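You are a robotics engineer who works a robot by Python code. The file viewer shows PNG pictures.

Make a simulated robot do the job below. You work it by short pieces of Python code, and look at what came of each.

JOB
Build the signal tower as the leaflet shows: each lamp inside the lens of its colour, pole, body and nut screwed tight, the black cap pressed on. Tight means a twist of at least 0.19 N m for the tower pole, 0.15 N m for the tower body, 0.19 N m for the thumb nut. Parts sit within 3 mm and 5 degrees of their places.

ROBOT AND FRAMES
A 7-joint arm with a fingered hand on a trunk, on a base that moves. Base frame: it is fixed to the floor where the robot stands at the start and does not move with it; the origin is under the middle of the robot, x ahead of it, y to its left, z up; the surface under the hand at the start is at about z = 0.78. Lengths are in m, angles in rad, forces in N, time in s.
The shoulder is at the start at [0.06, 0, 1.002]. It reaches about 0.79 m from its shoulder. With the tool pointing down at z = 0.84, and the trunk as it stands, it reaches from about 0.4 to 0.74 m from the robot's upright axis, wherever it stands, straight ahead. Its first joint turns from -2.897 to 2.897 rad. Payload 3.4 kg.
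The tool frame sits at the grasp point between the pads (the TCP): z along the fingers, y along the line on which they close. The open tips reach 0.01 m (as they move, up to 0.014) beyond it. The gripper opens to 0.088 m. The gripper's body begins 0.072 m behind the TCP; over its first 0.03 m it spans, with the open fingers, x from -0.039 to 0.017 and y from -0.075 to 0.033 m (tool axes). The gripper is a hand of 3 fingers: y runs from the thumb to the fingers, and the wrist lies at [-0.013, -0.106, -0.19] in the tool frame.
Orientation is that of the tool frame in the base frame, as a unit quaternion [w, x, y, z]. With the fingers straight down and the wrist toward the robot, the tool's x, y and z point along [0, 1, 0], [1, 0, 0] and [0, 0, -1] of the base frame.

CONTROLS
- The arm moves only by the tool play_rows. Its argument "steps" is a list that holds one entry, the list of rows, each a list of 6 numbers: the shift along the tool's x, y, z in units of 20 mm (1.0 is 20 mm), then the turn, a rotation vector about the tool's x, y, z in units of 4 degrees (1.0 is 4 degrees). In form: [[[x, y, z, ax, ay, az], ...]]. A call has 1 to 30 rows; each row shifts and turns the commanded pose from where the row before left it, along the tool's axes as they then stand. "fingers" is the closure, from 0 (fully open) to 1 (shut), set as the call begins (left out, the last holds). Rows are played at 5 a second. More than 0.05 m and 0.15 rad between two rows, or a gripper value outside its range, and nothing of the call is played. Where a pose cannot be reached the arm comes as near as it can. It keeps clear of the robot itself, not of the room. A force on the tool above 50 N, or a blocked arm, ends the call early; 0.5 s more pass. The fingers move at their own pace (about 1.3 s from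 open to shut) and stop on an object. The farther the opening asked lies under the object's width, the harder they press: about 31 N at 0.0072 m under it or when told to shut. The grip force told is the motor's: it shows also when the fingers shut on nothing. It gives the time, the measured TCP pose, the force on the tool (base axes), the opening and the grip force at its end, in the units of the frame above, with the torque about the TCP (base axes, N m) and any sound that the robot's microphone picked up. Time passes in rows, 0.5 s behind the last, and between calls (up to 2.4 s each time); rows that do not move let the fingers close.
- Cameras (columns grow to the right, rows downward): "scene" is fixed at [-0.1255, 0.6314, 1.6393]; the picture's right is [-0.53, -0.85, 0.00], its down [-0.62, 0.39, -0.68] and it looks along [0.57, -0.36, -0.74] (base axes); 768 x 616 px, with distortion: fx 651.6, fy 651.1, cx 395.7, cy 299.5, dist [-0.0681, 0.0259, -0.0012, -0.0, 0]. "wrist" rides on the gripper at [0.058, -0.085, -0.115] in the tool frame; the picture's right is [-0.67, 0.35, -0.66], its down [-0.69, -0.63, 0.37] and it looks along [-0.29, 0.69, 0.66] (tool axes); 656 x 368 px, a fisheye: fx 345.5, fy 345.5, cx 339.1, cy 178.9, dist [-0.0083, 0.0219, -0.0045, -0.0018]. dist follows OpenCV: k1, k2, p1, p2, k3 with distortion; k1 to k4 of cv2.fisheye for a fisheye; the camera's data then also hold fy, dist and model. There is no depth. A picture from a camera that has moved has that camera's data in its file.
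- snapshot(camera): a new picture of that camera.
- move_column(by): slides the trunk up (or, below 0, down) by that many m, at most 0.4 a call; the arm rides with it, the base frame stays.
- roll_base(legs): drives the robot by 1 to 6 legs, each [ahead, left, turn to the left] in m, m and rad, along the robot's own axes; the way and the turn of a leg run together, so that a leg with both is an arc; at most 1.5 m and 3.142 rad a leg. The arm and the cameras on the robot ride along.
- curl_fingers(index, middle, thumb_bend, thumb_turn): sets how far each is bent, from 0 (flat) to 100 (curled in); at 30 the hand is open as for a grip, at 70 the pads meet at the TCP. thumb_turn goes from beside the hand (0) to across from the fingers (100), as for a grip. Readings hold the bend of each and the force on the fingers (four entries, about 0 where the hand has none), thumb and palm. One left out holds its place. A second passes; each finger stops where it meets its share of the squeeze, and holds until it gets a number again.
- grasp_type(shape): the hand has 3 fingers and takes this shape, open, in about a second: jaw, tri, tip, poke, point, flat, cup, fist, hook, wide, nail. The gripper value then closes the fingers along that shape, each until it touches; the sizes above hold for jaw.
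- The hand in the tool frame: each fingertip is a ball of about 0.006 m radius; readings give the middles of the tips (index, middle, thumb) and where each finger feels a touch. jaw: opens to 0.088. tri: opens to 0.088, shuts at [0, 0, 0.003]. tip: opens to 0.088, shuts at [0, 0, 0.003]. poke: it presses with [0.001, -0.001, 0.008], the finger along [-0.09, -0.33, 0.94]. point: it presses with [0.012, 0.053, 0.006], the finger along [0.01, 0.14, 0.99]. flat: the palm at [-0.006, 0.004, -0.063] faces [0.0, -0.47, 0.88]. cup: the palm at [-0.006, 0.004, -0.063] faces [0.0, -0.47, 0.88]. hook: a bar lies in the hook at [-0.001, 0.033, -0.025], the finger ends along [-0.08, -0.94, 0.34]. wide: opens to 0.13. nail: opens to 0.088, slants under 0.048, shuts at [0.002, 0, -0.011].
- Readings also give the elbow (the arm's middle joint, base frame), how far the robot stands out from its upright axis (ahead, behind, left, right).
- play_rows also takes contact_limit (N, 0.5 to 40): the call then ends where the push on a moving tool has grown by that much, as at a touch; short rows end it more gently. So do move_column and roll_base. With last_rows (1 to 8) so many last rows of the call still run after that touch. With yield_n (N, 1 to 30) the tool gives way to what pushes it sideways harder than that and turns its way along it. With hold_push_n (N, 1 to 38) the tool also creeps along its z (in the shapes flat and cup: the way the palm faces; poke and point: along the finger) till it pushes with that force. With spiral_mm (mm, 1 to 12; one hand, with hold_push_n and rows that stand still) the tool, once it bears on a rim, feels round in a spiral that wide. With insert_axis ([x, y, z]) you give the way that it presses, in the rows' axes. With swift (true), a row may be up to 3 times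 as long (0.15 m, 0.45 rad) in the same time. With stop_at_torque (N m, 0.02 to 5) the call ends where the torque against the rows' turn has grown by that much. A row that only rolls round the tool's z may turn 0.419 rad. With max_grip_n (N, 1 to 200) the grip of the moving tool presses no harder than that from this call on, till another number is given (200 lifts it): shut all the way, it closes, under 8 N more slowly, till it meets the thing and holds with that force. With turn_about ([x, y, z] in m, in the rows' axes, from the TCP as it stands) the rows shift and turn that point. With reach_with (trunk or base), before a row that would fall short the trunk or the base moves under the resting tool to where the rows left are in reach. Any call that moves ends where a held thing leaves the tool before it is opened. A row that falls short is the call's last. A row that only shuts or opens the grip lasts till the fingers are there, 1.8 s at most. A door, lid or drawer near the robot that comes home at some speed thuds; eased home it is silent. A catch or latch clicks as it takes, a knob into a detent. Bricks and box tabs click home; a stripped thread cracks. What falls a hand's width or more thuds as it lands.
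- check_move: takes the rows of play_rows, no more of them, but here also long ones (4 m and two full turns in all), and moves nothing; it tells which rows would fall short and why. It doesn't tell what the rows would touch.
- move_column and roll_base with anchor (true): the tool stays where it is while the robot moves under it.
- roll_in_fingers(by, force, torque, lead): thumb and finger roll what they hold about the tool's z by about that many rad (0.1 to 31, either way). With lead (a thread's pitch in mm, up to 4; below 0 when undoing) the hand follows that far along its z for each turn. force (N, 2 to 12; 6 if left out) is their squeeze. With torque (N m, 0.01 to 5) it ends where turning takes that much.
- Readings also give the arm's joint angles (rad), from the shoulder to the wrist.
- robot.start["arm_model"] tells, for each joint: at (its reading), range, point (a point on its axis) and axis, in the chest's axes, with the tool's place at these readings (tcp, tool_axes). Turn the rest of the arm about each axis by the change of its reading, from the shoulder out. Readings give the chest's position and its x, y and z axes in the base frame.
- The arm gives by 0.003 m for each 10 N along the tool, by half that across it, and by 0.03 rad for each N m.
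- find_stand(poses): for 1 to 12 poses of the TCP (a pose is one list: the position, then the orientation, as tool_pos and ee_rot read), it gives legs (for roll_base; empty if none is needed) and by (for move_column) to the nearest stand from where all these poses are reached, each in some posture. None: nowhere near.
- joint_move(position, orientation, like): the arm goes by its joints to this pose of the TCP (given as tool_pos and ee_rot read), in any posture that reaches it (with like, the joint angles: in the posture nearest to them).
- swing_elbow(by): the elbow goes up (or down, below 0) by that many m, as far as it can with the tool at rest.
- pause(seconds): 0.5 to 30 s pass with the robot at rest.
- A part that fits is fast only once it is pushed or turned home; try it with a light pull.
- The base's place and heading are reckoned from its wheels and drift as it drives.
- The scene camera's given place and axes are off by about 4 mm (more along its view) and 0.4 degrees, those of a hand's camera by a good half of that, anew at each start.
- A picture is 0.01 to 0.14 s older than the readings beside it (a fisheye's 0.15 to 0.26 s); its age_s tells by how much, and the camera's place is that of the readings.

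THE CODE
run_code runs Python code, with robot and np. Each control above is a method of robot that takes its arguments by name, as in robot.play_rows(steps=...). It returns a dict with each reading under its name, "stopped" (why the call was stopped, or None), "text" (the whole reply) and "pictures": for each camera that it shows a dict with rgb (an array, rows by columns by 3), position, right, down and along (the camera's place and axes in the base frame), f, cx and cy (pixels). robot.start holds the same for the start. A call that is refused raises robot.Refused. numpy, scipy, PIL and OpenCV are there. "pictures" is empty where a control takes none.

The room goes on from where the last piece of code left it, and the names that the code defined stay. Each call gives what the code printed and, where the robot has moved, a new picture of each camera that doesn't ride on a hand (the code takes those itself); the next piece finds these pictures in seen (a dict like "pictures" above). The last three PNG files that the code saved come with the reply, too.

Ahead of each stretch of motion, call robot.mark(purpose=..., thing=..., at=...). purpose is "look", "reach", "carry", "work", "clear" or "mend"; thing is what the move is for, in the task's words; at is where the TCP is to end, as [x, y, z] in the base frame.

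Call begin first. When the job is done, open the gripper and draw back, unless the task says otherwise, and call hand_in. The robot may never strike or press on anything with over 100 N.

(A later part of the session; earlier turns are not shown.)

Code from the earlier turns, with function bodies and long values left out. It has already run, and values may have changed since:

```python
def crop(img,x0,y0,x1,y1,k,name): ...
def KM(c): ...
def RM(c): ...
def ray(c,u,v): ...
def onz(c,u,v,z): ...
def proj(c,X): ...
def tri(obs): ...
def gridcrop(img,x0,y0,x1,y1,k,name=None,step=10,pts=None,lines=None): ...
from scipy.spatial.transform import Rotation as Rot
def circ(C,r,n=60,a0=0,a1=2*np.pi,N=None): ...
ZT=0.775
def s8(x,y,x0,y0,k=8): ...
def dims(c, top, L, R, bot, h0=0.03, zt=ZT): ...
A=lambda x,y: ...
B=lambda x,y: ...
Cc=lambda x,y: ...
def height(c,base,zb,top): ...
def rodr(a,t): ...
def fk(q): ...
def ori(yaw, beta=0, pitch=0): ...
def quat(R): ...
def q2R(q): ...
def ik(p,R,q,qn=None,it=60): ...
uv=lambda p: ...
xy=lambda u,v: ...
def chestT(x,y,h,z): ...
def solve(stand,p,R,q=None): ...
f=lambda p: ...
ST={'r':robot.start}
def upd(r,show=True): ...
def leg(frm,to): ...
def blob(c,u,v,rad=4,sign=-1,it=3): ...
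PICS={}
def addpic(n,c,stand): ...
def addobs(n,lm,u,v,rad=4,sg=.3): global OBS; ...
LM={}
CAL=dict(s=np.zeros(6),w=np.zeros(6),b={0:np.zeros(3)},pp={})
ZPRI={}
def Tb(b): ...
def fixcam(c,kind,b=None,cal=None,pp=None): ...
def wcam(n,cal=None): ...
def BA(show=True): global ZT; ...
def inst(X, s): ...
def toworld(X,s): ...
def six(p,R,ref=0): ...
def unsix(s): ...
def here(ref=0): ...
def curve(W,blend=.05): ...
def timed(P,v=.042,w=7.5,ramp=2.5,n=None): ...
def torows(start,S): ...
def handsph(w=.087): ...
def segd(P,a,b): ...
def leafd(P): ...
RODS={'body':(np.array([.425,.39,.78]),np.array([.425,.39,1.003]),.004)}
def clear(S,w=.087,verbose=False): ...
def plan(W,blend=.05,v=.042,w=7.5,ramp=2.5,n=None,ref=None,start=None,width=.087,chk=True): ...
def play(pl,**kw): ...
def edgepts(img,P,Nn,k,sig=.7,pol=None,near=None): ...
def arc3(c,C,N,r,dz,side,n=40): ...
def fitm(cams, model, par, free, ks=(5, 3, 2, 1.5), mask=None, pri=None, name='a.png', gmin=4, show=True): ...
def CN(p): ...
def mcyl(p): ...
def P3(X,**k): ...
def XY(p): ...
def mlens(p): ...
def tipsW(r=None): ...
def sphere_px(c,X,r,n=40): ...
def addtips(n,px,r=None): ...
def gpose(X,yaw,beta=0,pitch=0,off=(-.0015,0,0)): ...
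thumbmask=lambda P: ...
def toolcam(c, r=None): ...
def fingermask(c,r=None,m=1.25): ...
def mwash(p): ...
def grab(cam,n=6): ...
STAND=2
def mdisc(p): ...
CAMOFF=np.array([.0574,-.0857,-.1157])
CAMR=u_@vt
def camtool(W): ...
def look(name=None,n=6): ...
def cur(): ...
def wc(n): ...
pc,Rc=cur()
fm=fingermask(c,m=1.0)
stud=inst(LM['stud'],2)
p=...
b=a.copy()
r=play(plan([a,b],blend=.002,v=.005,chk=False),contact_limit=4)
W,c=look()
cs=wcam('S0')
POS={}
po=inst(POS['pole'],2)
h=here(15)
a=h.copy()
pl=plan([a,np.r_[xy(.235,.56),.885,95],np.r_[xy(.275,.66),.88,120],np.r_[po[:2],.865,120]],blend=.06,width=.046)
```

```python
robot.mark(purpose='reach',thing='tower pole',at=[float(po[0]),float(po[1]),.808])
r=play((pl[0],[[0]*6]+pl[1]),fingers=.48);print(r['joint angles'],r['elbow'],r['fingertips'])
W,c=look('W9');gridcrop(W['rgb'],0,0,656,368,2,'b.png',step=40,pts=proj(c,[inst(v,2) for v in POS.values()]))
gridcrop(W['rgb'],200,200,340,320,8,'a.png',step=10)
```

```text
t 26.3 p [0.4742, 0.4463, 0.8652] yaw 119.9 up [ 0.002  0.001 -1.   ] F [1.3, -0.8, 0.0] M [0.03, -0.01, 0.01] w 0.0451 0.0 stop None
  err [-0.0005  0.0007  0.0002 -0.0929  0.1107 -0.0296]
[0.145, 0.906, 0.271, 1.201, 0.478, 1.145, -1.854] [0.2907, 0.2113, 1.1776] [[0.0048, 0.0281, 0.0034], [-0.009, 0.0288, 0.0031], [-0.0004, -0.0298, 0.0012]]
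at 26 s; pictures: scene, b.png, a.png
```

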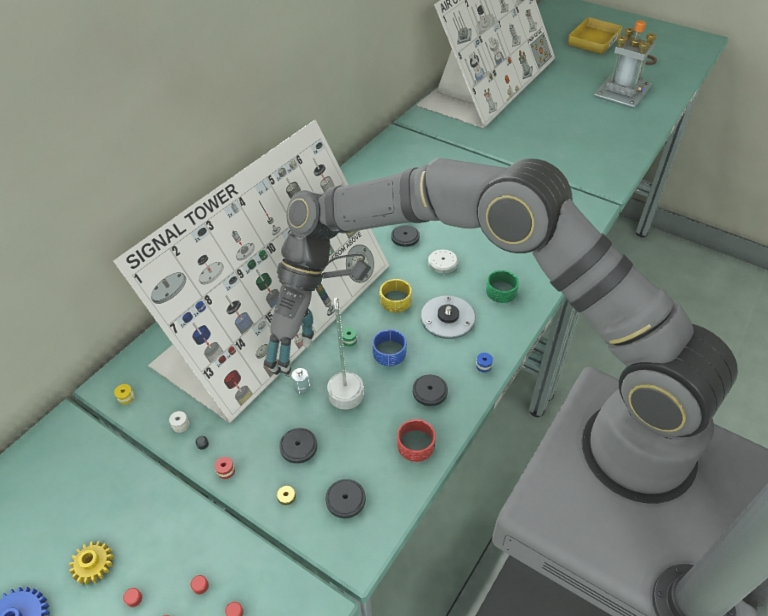

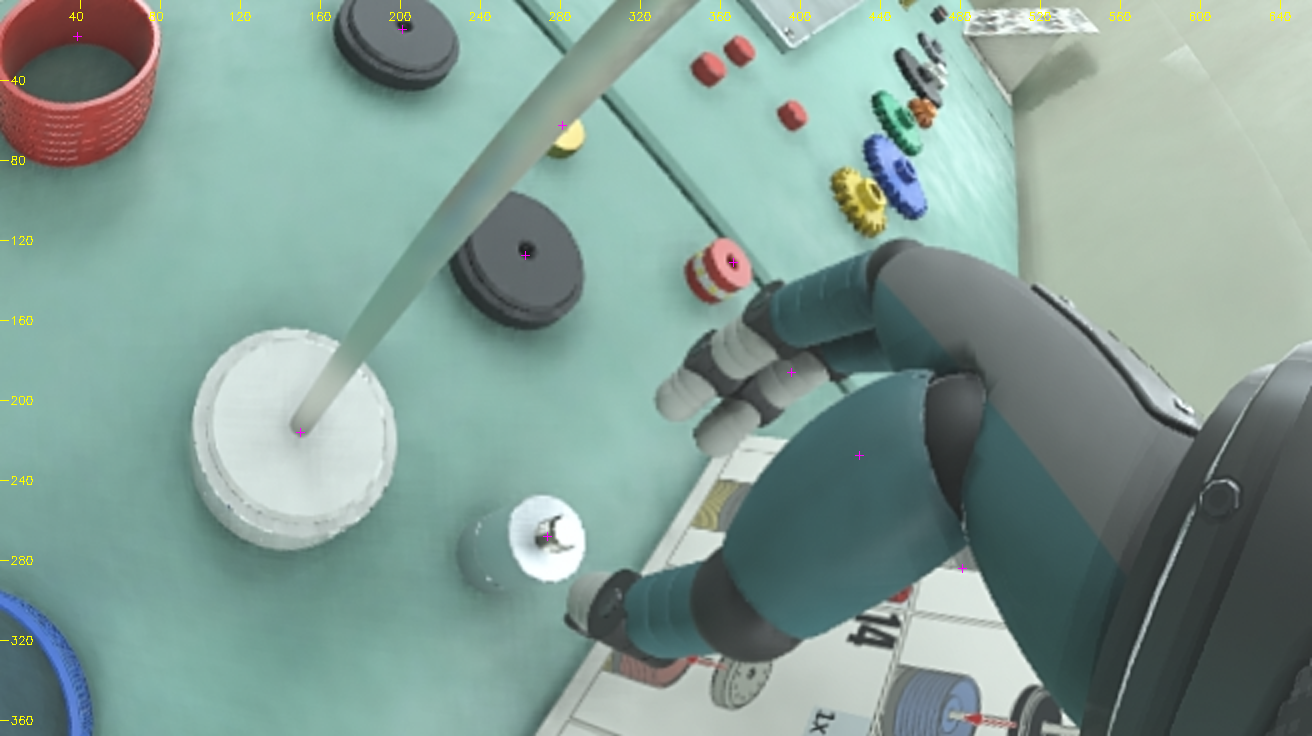

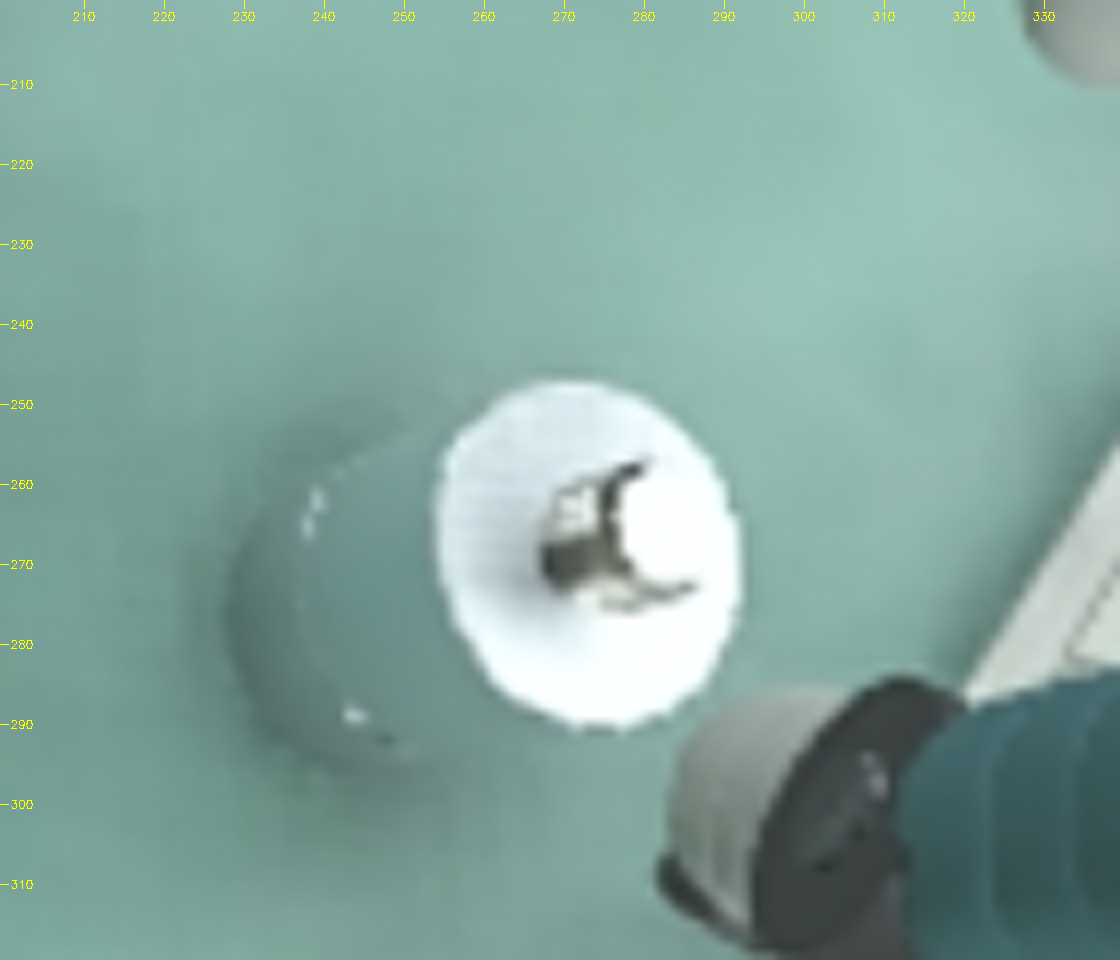

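```python
addobs('W9','discB',202,13.5,6);addobs('W9','discC',263.3,124.7,6);addobs('W9','rlamp',366.5,130.5,4.5,.4)
def mtop(p):
    C,N=CN(p);return [(C,N,p['r'],0,'all')]
p=fitm(c,mtop,P3(onz(c,273,269,.815),r=.012),['x','y','r'],name=None);addobs('W9','pole',*proj(c,XY(p))[0],0,.3)
p2=fitm(cs,mtop,P3(POS['pole'],r=.0125),['x','y','r'],name=None,ks=(1.5,1));addobs('S0','pole',*proj(cs,XY(p2))[0],0,.4)
ZPRI['pole']=(.0345,.003)
BA();print(LM['pole'])
c=wc('W9');po=inst(LM['pole'],2)
def mpole(p):
    C,N=CN(p);return [(C,N,p['r'],0,'all'),(C,N,p['rb'],-p['h'],(-70,70)),(C+[0,0,p['hs']],N,p['rs'],0,(-80,80))]
pp=fitm(c,mpole,P3(po,r=.012,rb=.013,h=po[2]-ZT,hs=.009,rs=.0042),['x','y','r','rb','hs','rs'],name='a.png',ks=(3,2,1.5),gmin=2)
def mbody(p):
    C,N=CN(p);return [(C,N,p['r'],-p['hs'],'far'),(C,N,p['r'],-p['h'],(-70,70)),(C,N,p['rs'],0,(-80,80)),(C,N,p['rr'],0,(-70,70))]+[('line',C+N*.01,C+N*.15,p['rr'],s) for s in(1,-1)]
bo=inst(POS['body'],2)
pb=fitm(c,mbody,P3(onz(c,149,212,.806),r=.028,h=.0255,hs=.0033,rs=.0233,rr=.003,nx=0,ny=0),['x','y','z','h','rs','rr','hs'],name='b.png',ks=(4,3,2,1.5),gmin=1.5,pri=dict(hs=.0003))
```

```text
{'x': ((0.4751), 0.0), 'y': ((0.4454), 0.0001), 'r': ((0.0123), 0.0)} med res px 0.11 n 40
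{'x': ((0.4758), 0.0002), 'y': ((0.4436), 0.0001), 'r': ((0.0126), 0.0001)} med res px 0.07 n 40
cost 27.8 n 60 ZT 0.7807 +- 0.0007
s [-0.0027 -0.0042 -0.0012  0.0034 -0.0051  0.0007] 
w [-0.0026 -0.0017 -0.0012 -0.0011 -0.0016  0.0009] [0.0004 0.0005 0.0008 0.0019 0.0018 0.0019] 
b {0: array([0., 0., 0.]), 1: array([ 0.0008, -0.0008, -0.0013]), 2: array([ 0.001 , -0.0023,  0.0005])}
[0.4762 0.4436 0.8141]
{'x': ((0.4753), 0.0), 'y': ((0.4458), 0.0001), 'r': ((0.0124), 0.0), 'rb': ((0.0139), 0.0001), 'hs': ((0.01), 0.0002), 'rs': ((0.004), 0.0001)} med res px 0.14 n 118
{'x': ((0.4242), 0.0001), 'y': ((0.3922), 0.0001), 'z': ((0.8086), 0.0004), 'h': ((0.0272), 0.0005), 'rs': ((0.0232), 0.0001), 'rr': ((0.003), 0.0), 'hs': ((0.0034), 0.0002)} med res px 0.09 n 216
at 26 s; pictures: a.png, b.png
```

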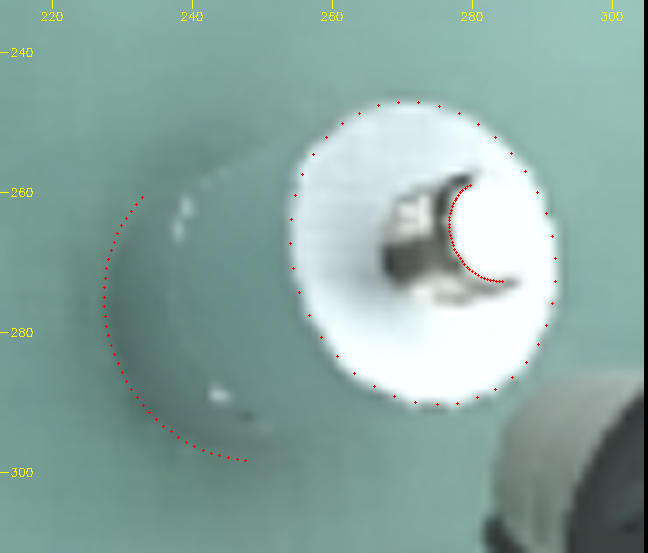

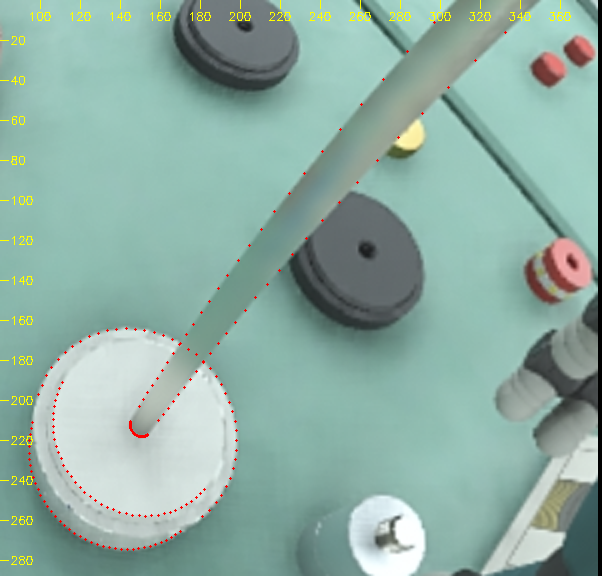

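```python
g=gpose([pp['x'],pp['y'],.804],120,off=(-.0022,0,0))
pl=plan([g],v=.025,width=.046);play(pl)
W,c=look();pc,Rc=cur()
p=fitm(c,mtop,P3(po,r=.0124),['x','y'],name=None,mask=fingermask(c,m=1.0));print('in tool',Rc.T@(XY(p)-pc))
gridcrop(W['rgb'],240,150,420,350,5,'b.png',step=20)
```

```text
clear {'leaf': (0.043, 4, 9), 'wall': (0.245, 0, 0), 'body': (0.028, 4, 16)} ikerr 0.0000 q [ 0.01  1.01  0.04  1.21  0.7   1.1  -2.03]
5 rows; every row is in reach
fingertips at the last pose, as now bent (base frame): [[0.456, 0.466, 0.8], [0.468, 0.474, 0.801], [0.489, 0.42, 0.802]]
t 28.5 p [0.4742, 0.4449, 0.8053] yaw 119.8 up [-0.001  0.002 -1.   ] F [-0.7, -0.1, 1.2] M [0.0, 0.0, -0.01] w 0.0451 0.1 stop None
  err [ 0.0008  0.0002  0.0013 -0.2036 -0.0295 -0.1108]
{'x': ((0.4755), 0.0001), 'y': ((0.4463), 0.0001)} med res px 0.34 n 23
in tool [-0.0029  0.0012 -0.0096]
at 28 s; pictures: scene, b.png
```

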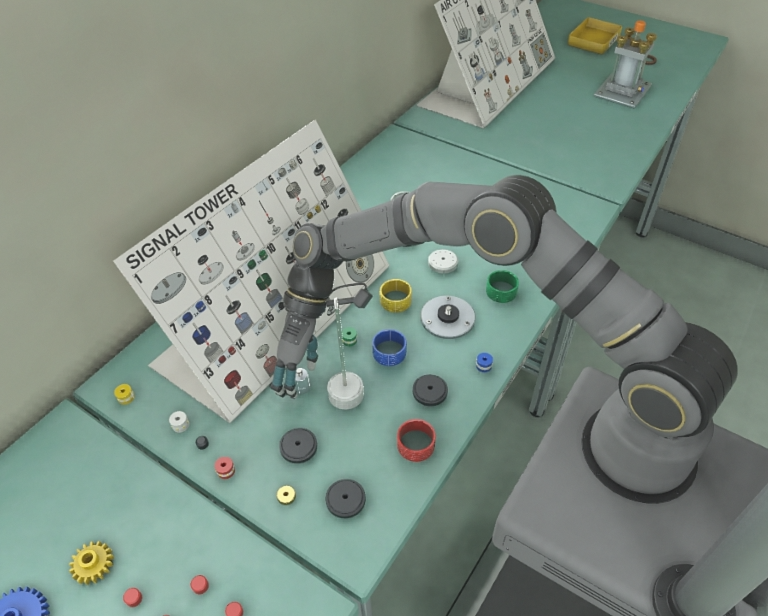

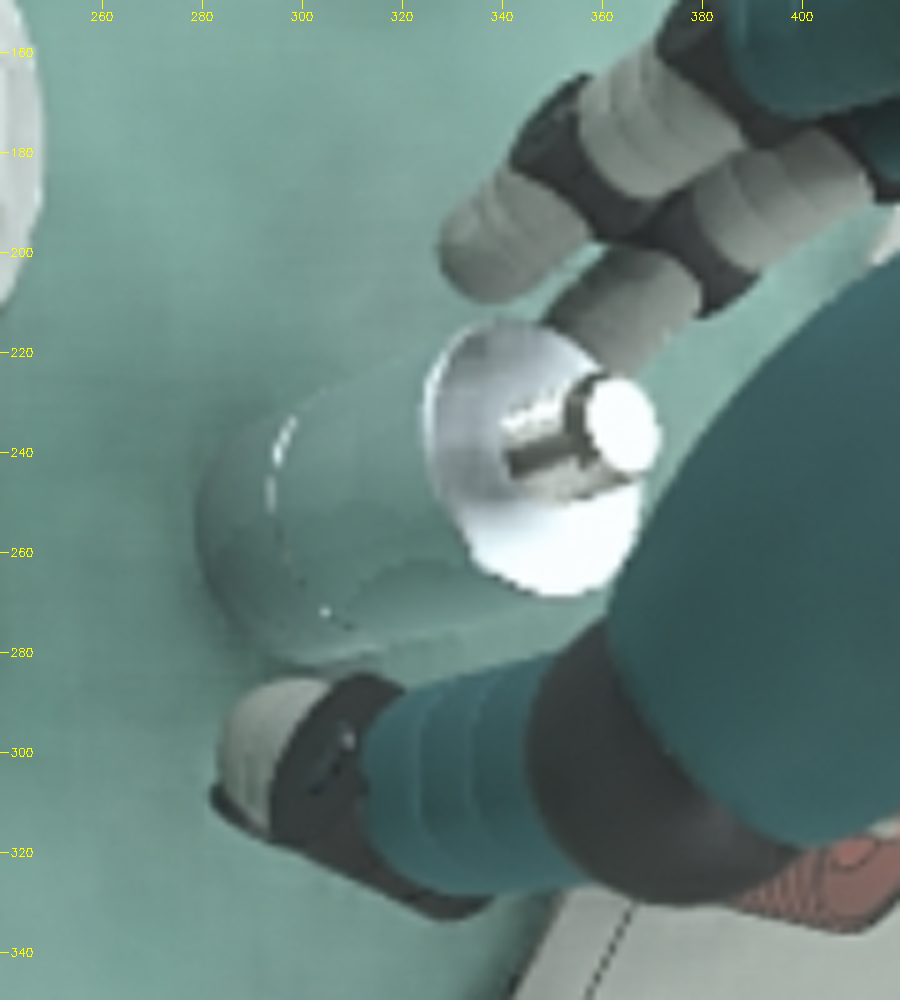

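```python
def rows(R_,**kw): return upd(robot.play_rows(steps=[[[float(x) for x in a] for a in R_]],**kw))
r=rows([[-.025,.05,0,0,0,0],[0]*6],fingers=1,max_grip_n=16);print(r['fingertips'],r.get('touch'),r['finger forces'])
W,c=look();pc,Rc=cur();zgrip=pc[2]
def mpoleH(p):
    C,N=CN(p);N=N/np.linalg.norm(N)
    return [(C,N,p['r'],0,(-130,130)),(C+N*p['hs'],N,p['rs'],0,(-80,80)),(C,N,p['rb'],-p['h'],(-70,60))]
p=fitm(c,mpoleH,P3(po,r=.0124,rs=.004,hs=.010,rb=.0135,h=.0334,nx=0,ny=0),['x','y','hs','rs','r','rb'],name='a.png',ks=(4,3,2,1.5),gmin=2);print('in tool',Rc.T@(XY(p)-pc),pc);PP=p
gridcrop(W['rgb'],240,150,420,350,5,'b.png',step=20)
```

```text
t 29.4 p [0.4748, 0.4465, 0.8045] yaw 119.8 up [-0.001  0.002 -1.   ] F [-0.3, -0.1, -0.4] M [-0.04, 0.0, 0.0] w 0.0235 0.1 stop None
[[0.0049, 0.0165, 0.0039], [-0.0077, 0.017, 0.0029], [-0.0003, -0.0194, 0.003]] [[0.0023, 0.011, 0.004], None, None] [0.4, 0.0, 0.1, 0.0, 0.2, 0.0]
{'x': ((0.4769), 0.0), 'y': ((0.4455), 0.0001), 'hs': ((0.0099), 0.0002), 'rs': ((0.0048), 0.0001), 'r': ((0.0134), 0.0001), 'rb': ((0.0154), 0.0001)} med res px 0.27 n 115
in tool [-0.0013  0.0001 -0.0111] [0.4758 0.4448 0.803 ]
at 29 s; pictures: scene, a.png, b.png
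```

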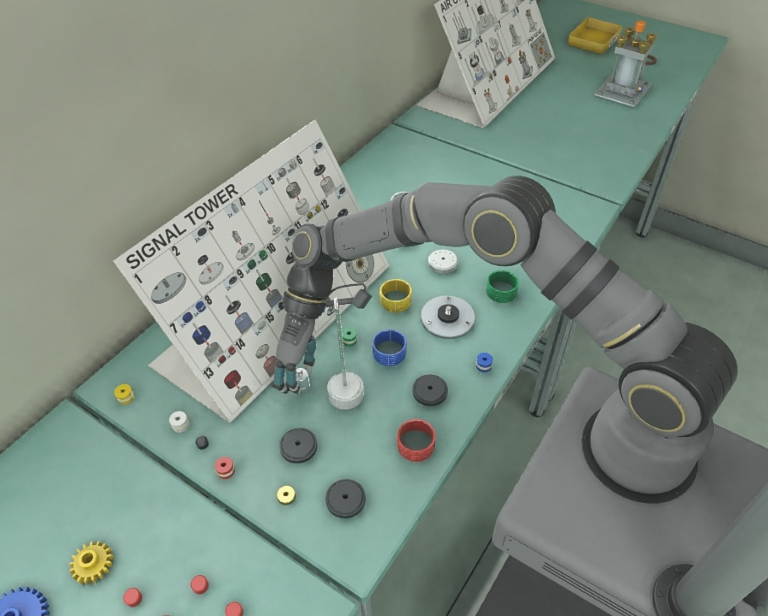

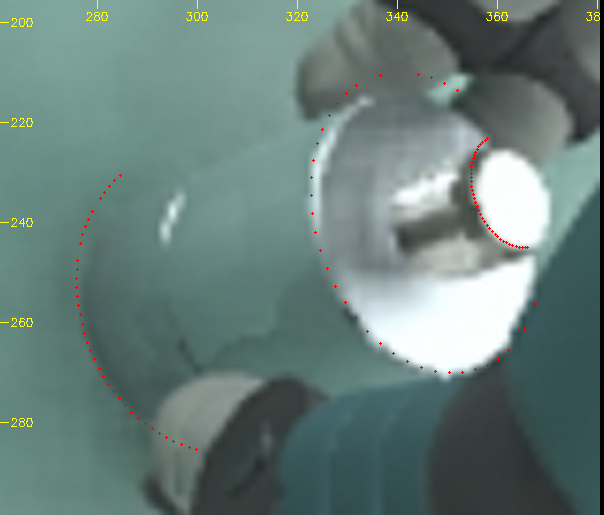

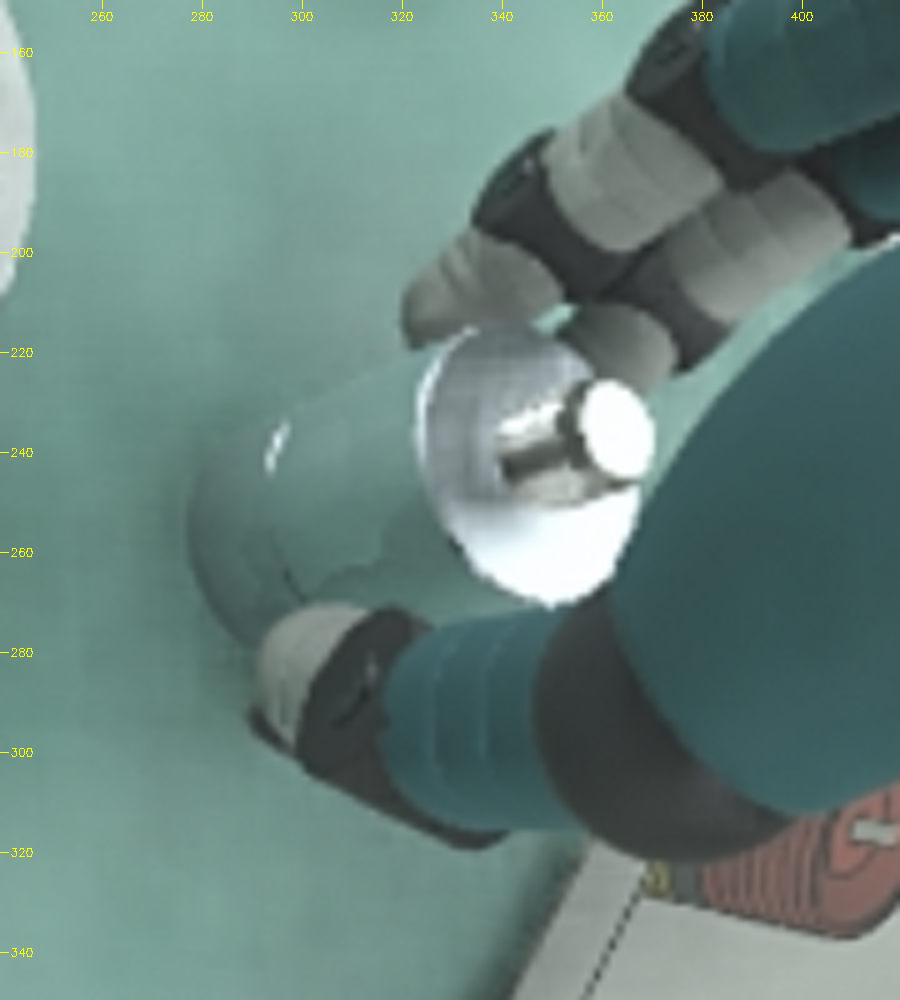

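```python
def avgpose(W):
    p1,R1=camtool(W);r=W['r'];p2,R2=np.array(r['tool_pos']),q2R(r['ee_rot'])
    return (p1+p2)/2,Rot.from_matrix([R1,R2]).mean().as_matrix()
def look(name=None,n=6):
    W=grab('wrist',n);W['r']=ST['r'];p,R=avgpose(W);W['pose']=(p,R);M=CAMR@R.T
    W.update(position=p+R@CAMOFF,right=M[0],down=M[1],along=M[2]);ST['W']=W
    if name:addpic(name,W,STAND)
    return W,fixcam(W,'w')
def cur():
    W=ST.get('W')
    if W is not None and W['r'] is ST['r'] and 'pose' in W:return W['pose']
    return np.array(ST['r']['tool_pos']),q2R(ST['r']['ee_rot'])
W,c=look();zgrip=cur()[0][2]
stud=inst(LM['stud'],2);print(stud)
h=here(120);a=h.copy();a[2]=.862
g=gpose([stud[0],stud[1],zgrip-ZT+.8055+.014],150,off=(-.002,0,0))
pl=plan([a,np.r_[xy(.255,.60),.868,125],np.r_[g[:2],.86,150],g],blend=.04,width=.03)
S=list(pl[0][::2])+[g]+[gpose([stud[0],stud[1],.822],y,off=(-.002,0,0)) for y in np.arange(150,-211,-20)]
print(len(S),robot.check_move(steps=[torows(cur(),S)])['text'])
clear([gpose([stud[0],stud[1],.822],y,off=(-.002,0,0)) for y in np.arange(150,-161,-10)],.03)
```

```text
[0.4723 0.1618 0.8062]
clear {'leaf': (0.048, 0, 9), 'wall': (0.243, 0, 0), 'body': (0.032, 3, 5)} ikerr 0.0000 q [ 0.48  0.85  0.01  1.35  0.28  1.53 -2.75]
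11 rows; every row is in reach
fingertips at the last pose, as now bent (base frame): [[0.456, 0.164, 0.839], [0.462, 0.176, 0.84], [0.49, 0.15, 0.84]]
26 every row is in reach
fingertips at the last pose, as now bent (base frame): [[0.456, 0.164, 0.819], [0.462, 0.176, 0.82], [0.49, 0.15, 0.82]]
clear {'leaf': (0.095, 27, 10), 'wall': (0.281, 31, 0), 'body': (0.066, 23, 0)} ikerr 0.0000 q [ 0.46  0.93  0.27  1.32  2.84 -1.57 -0.05]
at 29 s; pictures: scene
```

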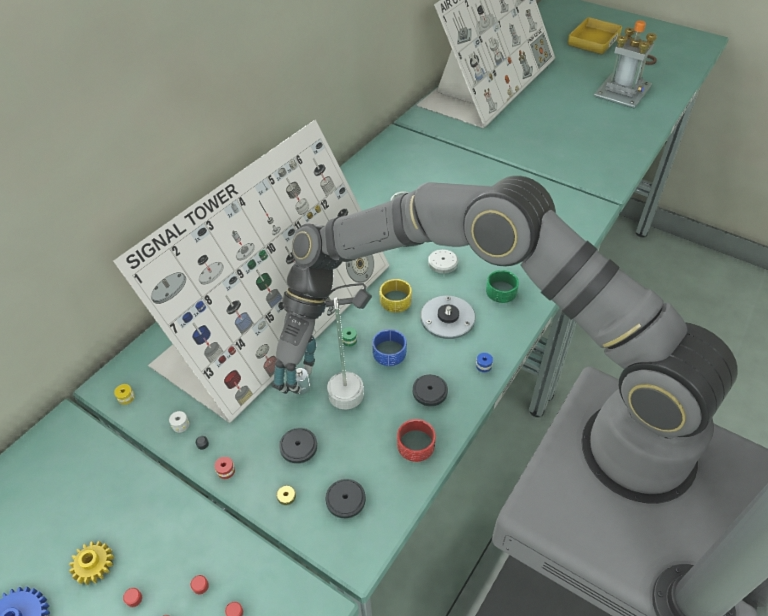

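```python
robot.mark(purpose='carry',thing='tower pole',at=[float(stud[0]),float(stud[1]),.826])
r=play(pl);print(r['joint angles'],r['fingertips'],r.get('touch'),r['finger forces'])
W,c=look('W10');gridcrop(W['rgb'],0,0,656,368,2,'b.png',step=40,pts=proj(c,[inst(v,2) for v in POS.values()]+[inst(LM[k],2) for k in('s1','s2','s3','stud')]))
gridcrop(W['rgb'],180,150,400,350,6,'a.png',step=20,pts=proj(c,[inst(LM[k],2) for k in('s1','s2','s3','stud')]))
```

```text
t 32.2 p [0.4713, 0.1607, 0.8431] yaw 150.3 up [ 0.003 -0.001 -1.   ] F [0.2, -1.3, -0.4] M [0.0, -0.02, 0.01] w 0.0128 16.2 stop None
  err [-0.      0.0006  0.0006  0.2573  0.1566  0.0416]
[0.586, 0.869, 0.176, 1.325, 0.164, 1.531, -2.681] [[0.007, 0.0109, 0.005], [-0.0099, 0.012, 0.003], [-0.0008, -0.0179, 0.0035]] [[0.0053, 0.0091, 0.004], [-0.0069, 0.0079, 0.0029], [0.0004, -0.0142, 0.0032]] [11.4, 3.7, 0.0, 0.1, 16.0, 0.1]
at 32 s; pictures: scene, b.png, a.png
```

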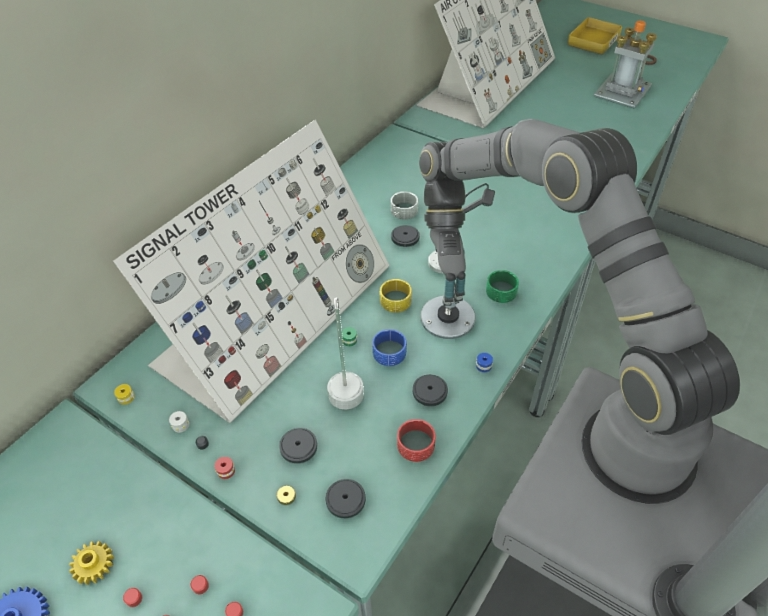

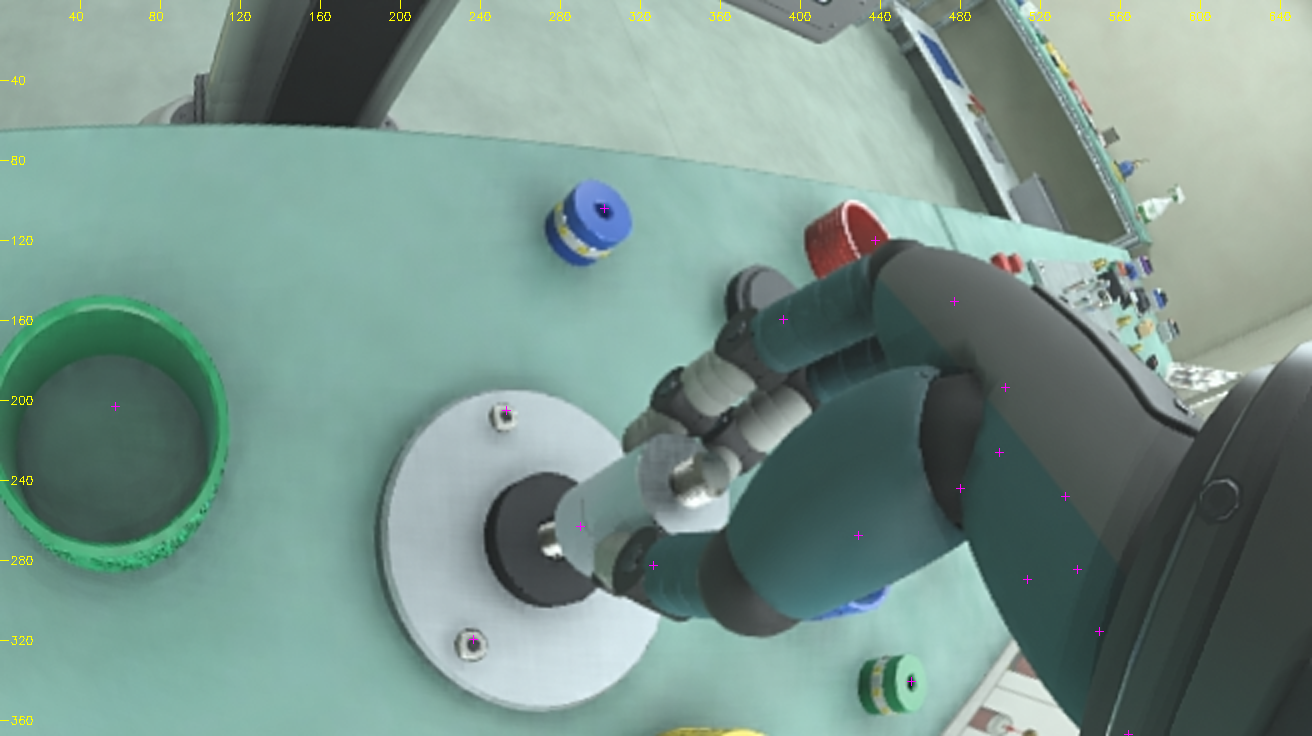

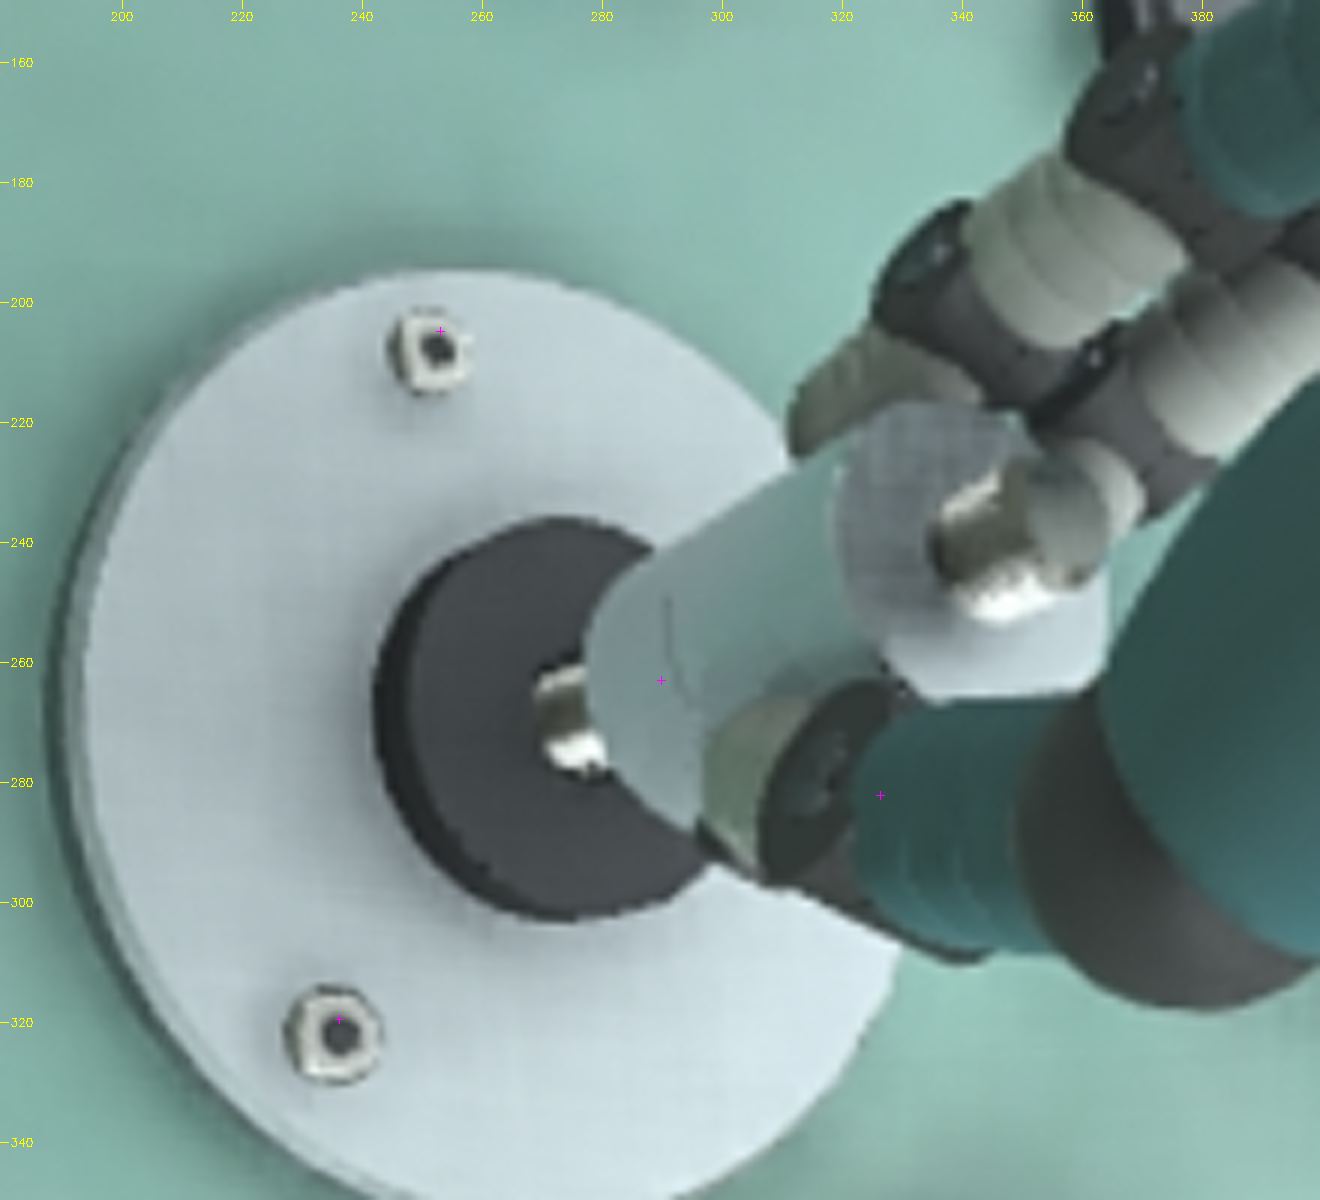

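```python
addobs('W10','s3',252.7,207.7,4,.5);addobs('W10','s2',236.3,322,4.5,.5);addobs('W10','blamp',301.5,105,5,.5);addobs('W10','glamp',455.7,341,4,.6)
BA();c=wc('W10');pc,Rc=cur()
stud=inst(LM['stud'],2);print('stud',stud,inst((LM['s1']+LM['s2']+LM['s3'])/3,2))
pw_=fitm(c,mcyl,P3([stud[0],stud[1],.7935],r=.0191,h=.0066),['x','y','z'],mask=lambda P:(P[:,0]>286)&(P[:,1]<297)|(P[:,0]>297),name=None)
def mpoleH(p):
    C,N=CN(p);N=N/np.linalg.norm(N)
    return [(C,N,p['r'],0,(-60,25)),(C,N,p['r'],0,(75,110)),(C,N,p['r'],0,(-125,-85)),(C+N*p['hs'],N,p['rs'],0,(-80,80)),(C,N,p['rb'],-p['h'],(-75,50)),('line',C-N*.003,C-N*.03,p['rb'],p['sg'])]
X=pc+Rc@[0,-.003,-.0105]
for sg in(1,-1):
  p=fitm(c,mpoleH,P3(X,r=.0124,rs=.004,hs=.010,rb=.013,h=.0334,nx=0,ny=0,sg=sg),['x','y','z','nx','ny','rb','rs'],name='a.png' if sg>0 else 'b.png',ks=(5,3,2,1.5),gmin=1.5,pri=dict(z=.001))
  C,N=CN(p);Bt=C-N/np.linalg.norm(N)*p['h'];print('top in tool',Rc.T@(C-pc),'bottom',Bt,Rc.T@(Bt-pc),'axis tool',Rc.T@N)
```

```text
cost 30.0 n 64 ZT 0.7805 +- 0.0005
s [-0.0027 -0.0036 -0.0012  0.0039 -0.0053  0.0005] 
w [-0.0027 -0.0018 -0.0008 -0.0006 -0.0014  0.0003] [0.0004 0.0004 0.0006 0.0017 0.0016 0.0017] 
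b {0: array([0., 0., 0.]), 1: array([ 0.0009, -0.0008, -0.0015]), 2: array([ 0.0008, -0.0024, -0.0006])}
stud [0.4729 0.162  0.8058] [0.473  0.1618 0.7895]
{'x': ((0.4728), 0.0001), 'y': ((0.1615), 0.0002), 'z': ((0.7942), 0.0004)} med res px 0.12 n 54
{'x': ((0.4726), 0.0001), 'y': ((0.1583), 0.0002), 'z': ((0.8526), 0.0002), 'nx': ((-0.0943), 0.0021), 'ny': ((-0.0115), 0.003), 'rb': ((0.0126), 0.0001), 'rs': ((0.0044), 0.0001)} med res px 0.25 n 231
top in tool [-0.0002 -0.0018 -0.0099] bottom [0.4757 0.1587 0.8193] [-0.0022 -0.0043  0.0233] axis tool [ 0.0597  0.0754 -0.9999]
{'x': ((0.473), 0.0001), 'y': ((0.1577), 0.0002), 'z': ((0.8531), 0.0002), 'nx': ((-0.0977), 0.0023), 'ny': ((0.0115), 0.0026), 'rb': ((0.0118), 0.0001), 'rs': ((0.0045), 0.0001)} med res px 0.25 n 219
top in tool [ 0.0002 -0.0024 -0.0105] bottom [0.4762 0.1573 0.8199] [-0.0012 -0.0054  0.0228] axis tool [ 0.0415  0.0897 -1.    ]
at 32 s; pictures: a.png, b.png
```

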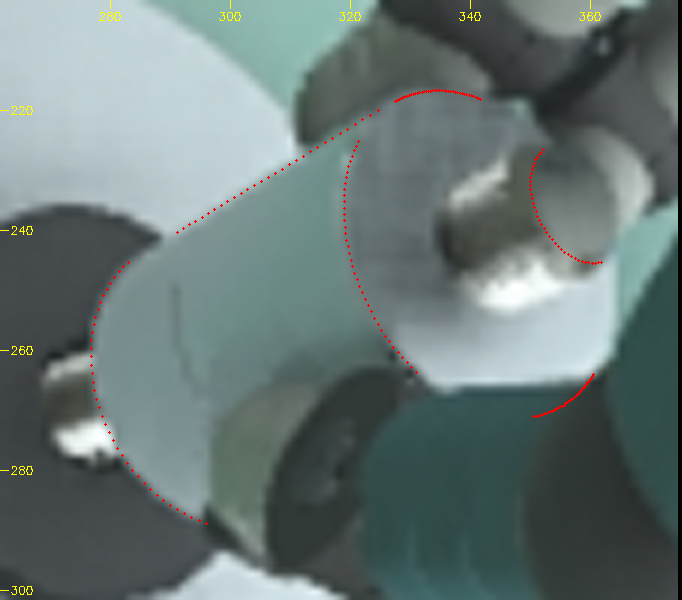

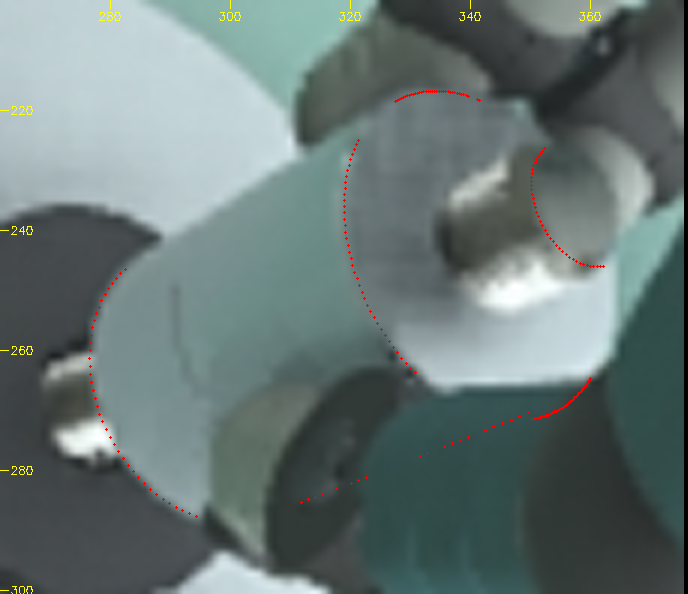

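```python
def level(ax):
    ax=np.array(ax,float);ax/=np.linalg.norm(ax);return np.degrees(np.arctan2(ax[0],-ax[2])),-np.degrees(np.arcsin(ax[1]))
ALL=[]
_look=look
def look(name=None,n=6):
    W,c=_look(name,n);ALL.append(W);return W,c
be,pi_=level([.055,.078,-1]);offB=np.array([-.0016,-.0041,.0232])
g=gpose([.4729,.1618,.8058+.0045],150,be,pi_,offB);print(g-here(150))
r=play(plan([g],n=3,chk=False));print(r['fingertips'],r.get('touch'),r['finger forces'])
W,c=look('W11');pc,Rc=cur()
for lm in('s2','s3'):addobs('W11',lm,*proj(c,inst(LM[lm],2))[0],5,.5)
BA(False);c=wc('W11');stud=inst(LM['stud'],2);print(stud)
pw_=fitm(c,mcyl,P3([stud[0],stud[1],.7935],r=.0191,h=.0066),['x','y'],mask=lambda P:(P[:,0]>290),name=None)
Nw=Rc@[.055,.078,-1]
p=fitm(c,mpoleH,P3(pc+Rc@[0,-.0018,-.0099],r=.0124,rs=.0044,hs=.010,rb=.0126,h=.0334,nx=Nw[0],ny=Nw[1],sg=1),['x','y','z','nx','ny'],name='a.png',ks=(3,2,1.5),gmin=1.5,pri=dict(z=.0007))
C,N=CN(p);Bt=C-N/np.linalg.norm(N)*p['h'];print('top in tool',Rc.T@(C-pc),'bottom',Bt,Rc.T@(Bt-pc),'axis tool',Rc.T@N)
gridcrop(W['rgb'],180,150,400,350,5,'b.png',step=20,pts=proj(c,[inst(LM[k],2) for k in('s1','s2','s3','stud')]))
```

```text
[-0.0002  0.0036 -0.0089 -0.3235  2.9731 -4.5037]
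t 33.4 p [0.4718, 0.1643, 0.8334] yaw 150.0 up [ 0.058  0.084 -0.995] F [0.2, -0.3, -0.5] M [0.0, 0.02, 0.04] w 0.0128 16.1 stop None
  err [ 0.001   0.0016 -0.0004 -0.0232  0.1623 -0.3705]
[[0.007, 0.0109, 0.005], [-0.0102, 0.0109, 0.0033], [0.0009, -0.0181, 0.0029]] [[0.0058, 0.0088, 0.0042], [-0.0068, 0.0078, 0.0038], [-0.0001, -0.0155, 0.0036]] [12.3, 3.4, 0.0, 0.1, 16.2, 0.0]
[0.4729 0.1624 0.8059]
{'x': ((0.4727), 0.0001), 'y': ((0.1622), 0.0001)} med res px 0.16 n 52
{'x': ((0.4731), 0.0001), 'y': ((0.1624), 0.0001), 'z': ((0.8427), 0.0002), 'nx': ((0.0004), 0.0021), 'ny': ((0.0072), 0.0022)} med res px 0.22 n 230
top in tool [ 0.0006 -0.0014 -0.0085] bottom [0.4731 0.1621 0.8093] [-0.0012 -0.0043  0.0247] axis tool [ 0.0529  0.0863 -0.9949]
at 33 s; pictures: scene, a.png, b.png
```

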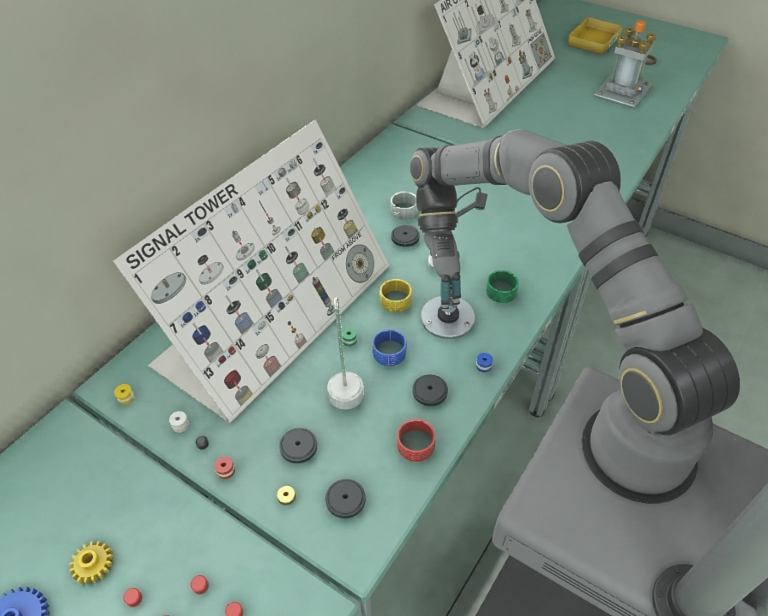

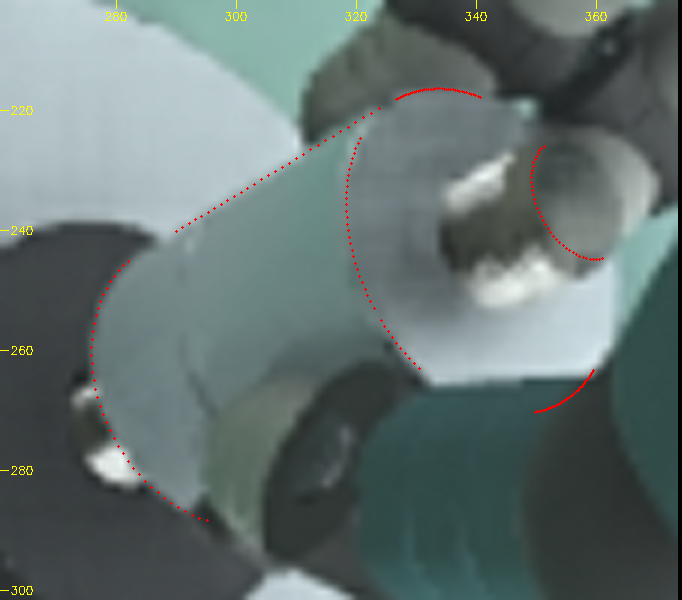

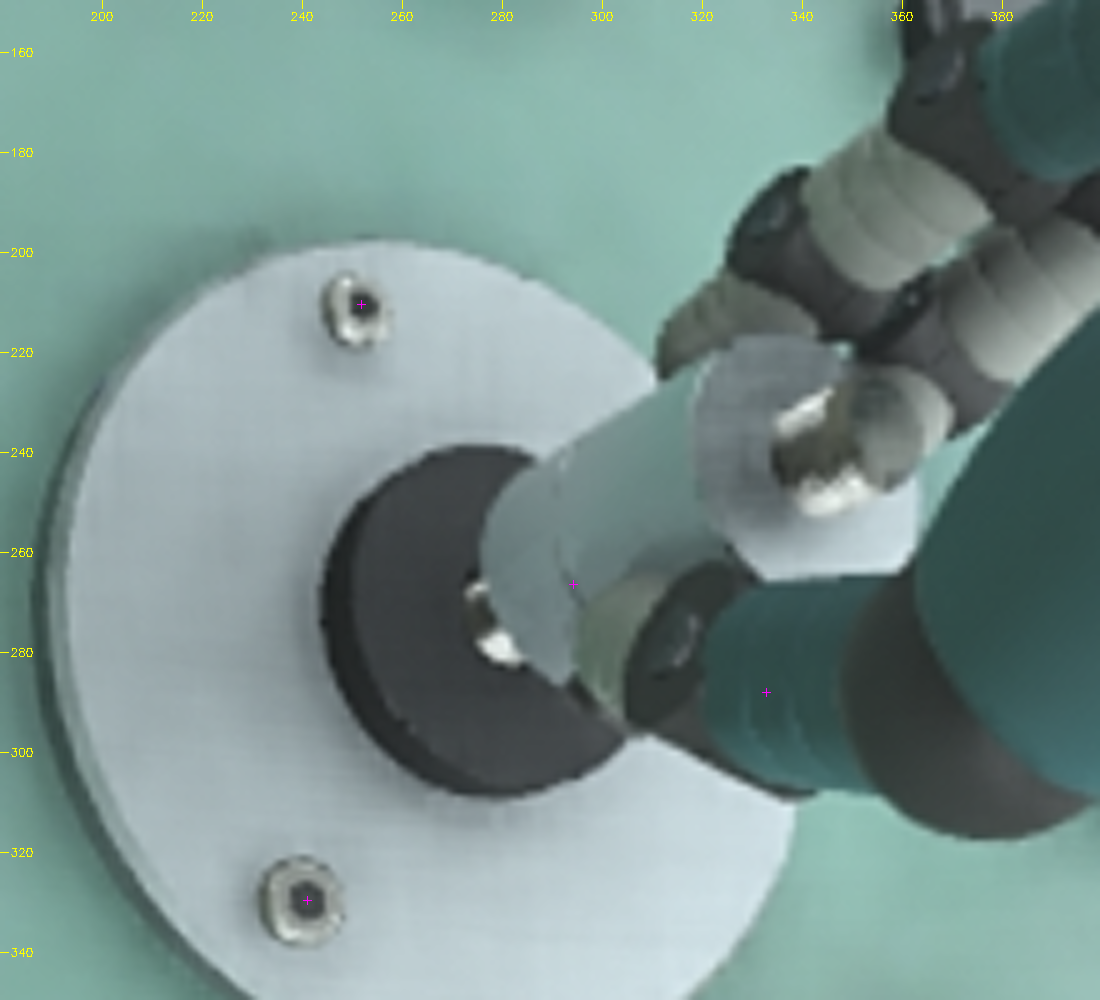

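```python
def down(d,lim=4,step=.003,lat=(0,0),**kw):
    h=here(0);W_=[h+[lat[0],lat[1],-min(.002,d/2),0,0,0],h+[lat[0],lat[1],-d,0,0,0]]
    return play(plan(W_,blend=.001,v=step,ramp=1,chk=False),contact_limit=lim,**kw)
r=down(.018);print(r['text'])
W,c=look();gridcrop(W['rgb'],180,150,400,350,5,'b.png',step=20);print(cur()[0])
```

```text
t 35.1 p [0.4715, 0.1648, 0.8273] yaw 149.9 up [ 0.058  0.08  -0.995] F [1.1, 0.8, 1.6] M [-0.03, -0.08, -0.02] w 0.0127 15.6 stop stopped in row 6: the force on the tool changed by as much as was asked; the commanded pose now lies on the row's line, as far along as the tool got
  err [ 0.0001  0.0013  0.011   0.014  -0.0839  0.2023]
time_s: 35.1
tool_pos: [0.4715, 0.1648, 0.8273]
ee_rot: [-0.045, -0.5, 0.865, 0.02]
contact_force: [1.1, 0.8, 1.6]
moment: [-0.03, -0.08, -0.02]
grip_width: 0.0127
grip_force: 15.6
shape: jaw
bend: [64.0, 65.0, 61.0, 100.0]
finger forces: [12.7, 4.0, 0.0, 0.0, 17.1, 0.1]
fingertips: [[0.007, 0.0122, 0.0039], [-0.0093, 0.0107, 0.003], [0.0016, -0.0179, 0.0028]]
touch: [[0.0067, 0.0085, 0.0042], [-0.006, 0.0082, 0.0032], [0.0022, -0.0141, 0.0029]]
joint angles: [0.562, 0.991, 0.171, 1.192, 0.161, 1.627, -2.634]
elbow: [0.309, 0.1147, 1.1541]
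joints allow a turn about the tool's z of: [6.283, -1.047]
trunk travel left (down, up): [-0.514, 0.076]
robot x, y, heading: [0.0242, 0.113, 0.43]
stands out: [0.577, 0.263, 0.274, 0.282]
chest position: [0.0243, 0.1144, 1.0406]
chest axes: [[0.9093, 0.4161, 0.0], [-0.4161, 0.9093, -0.0002], [-0.0001, 0.0002, 1.0]]
stopped in row 6: the force on the tool changed by as much as was asked; the commanded pose now lies on the row's line, as far along as the tool got
[0.4714 0.1635 0.8274]
at 35 s; pictures: scene, b.png
```

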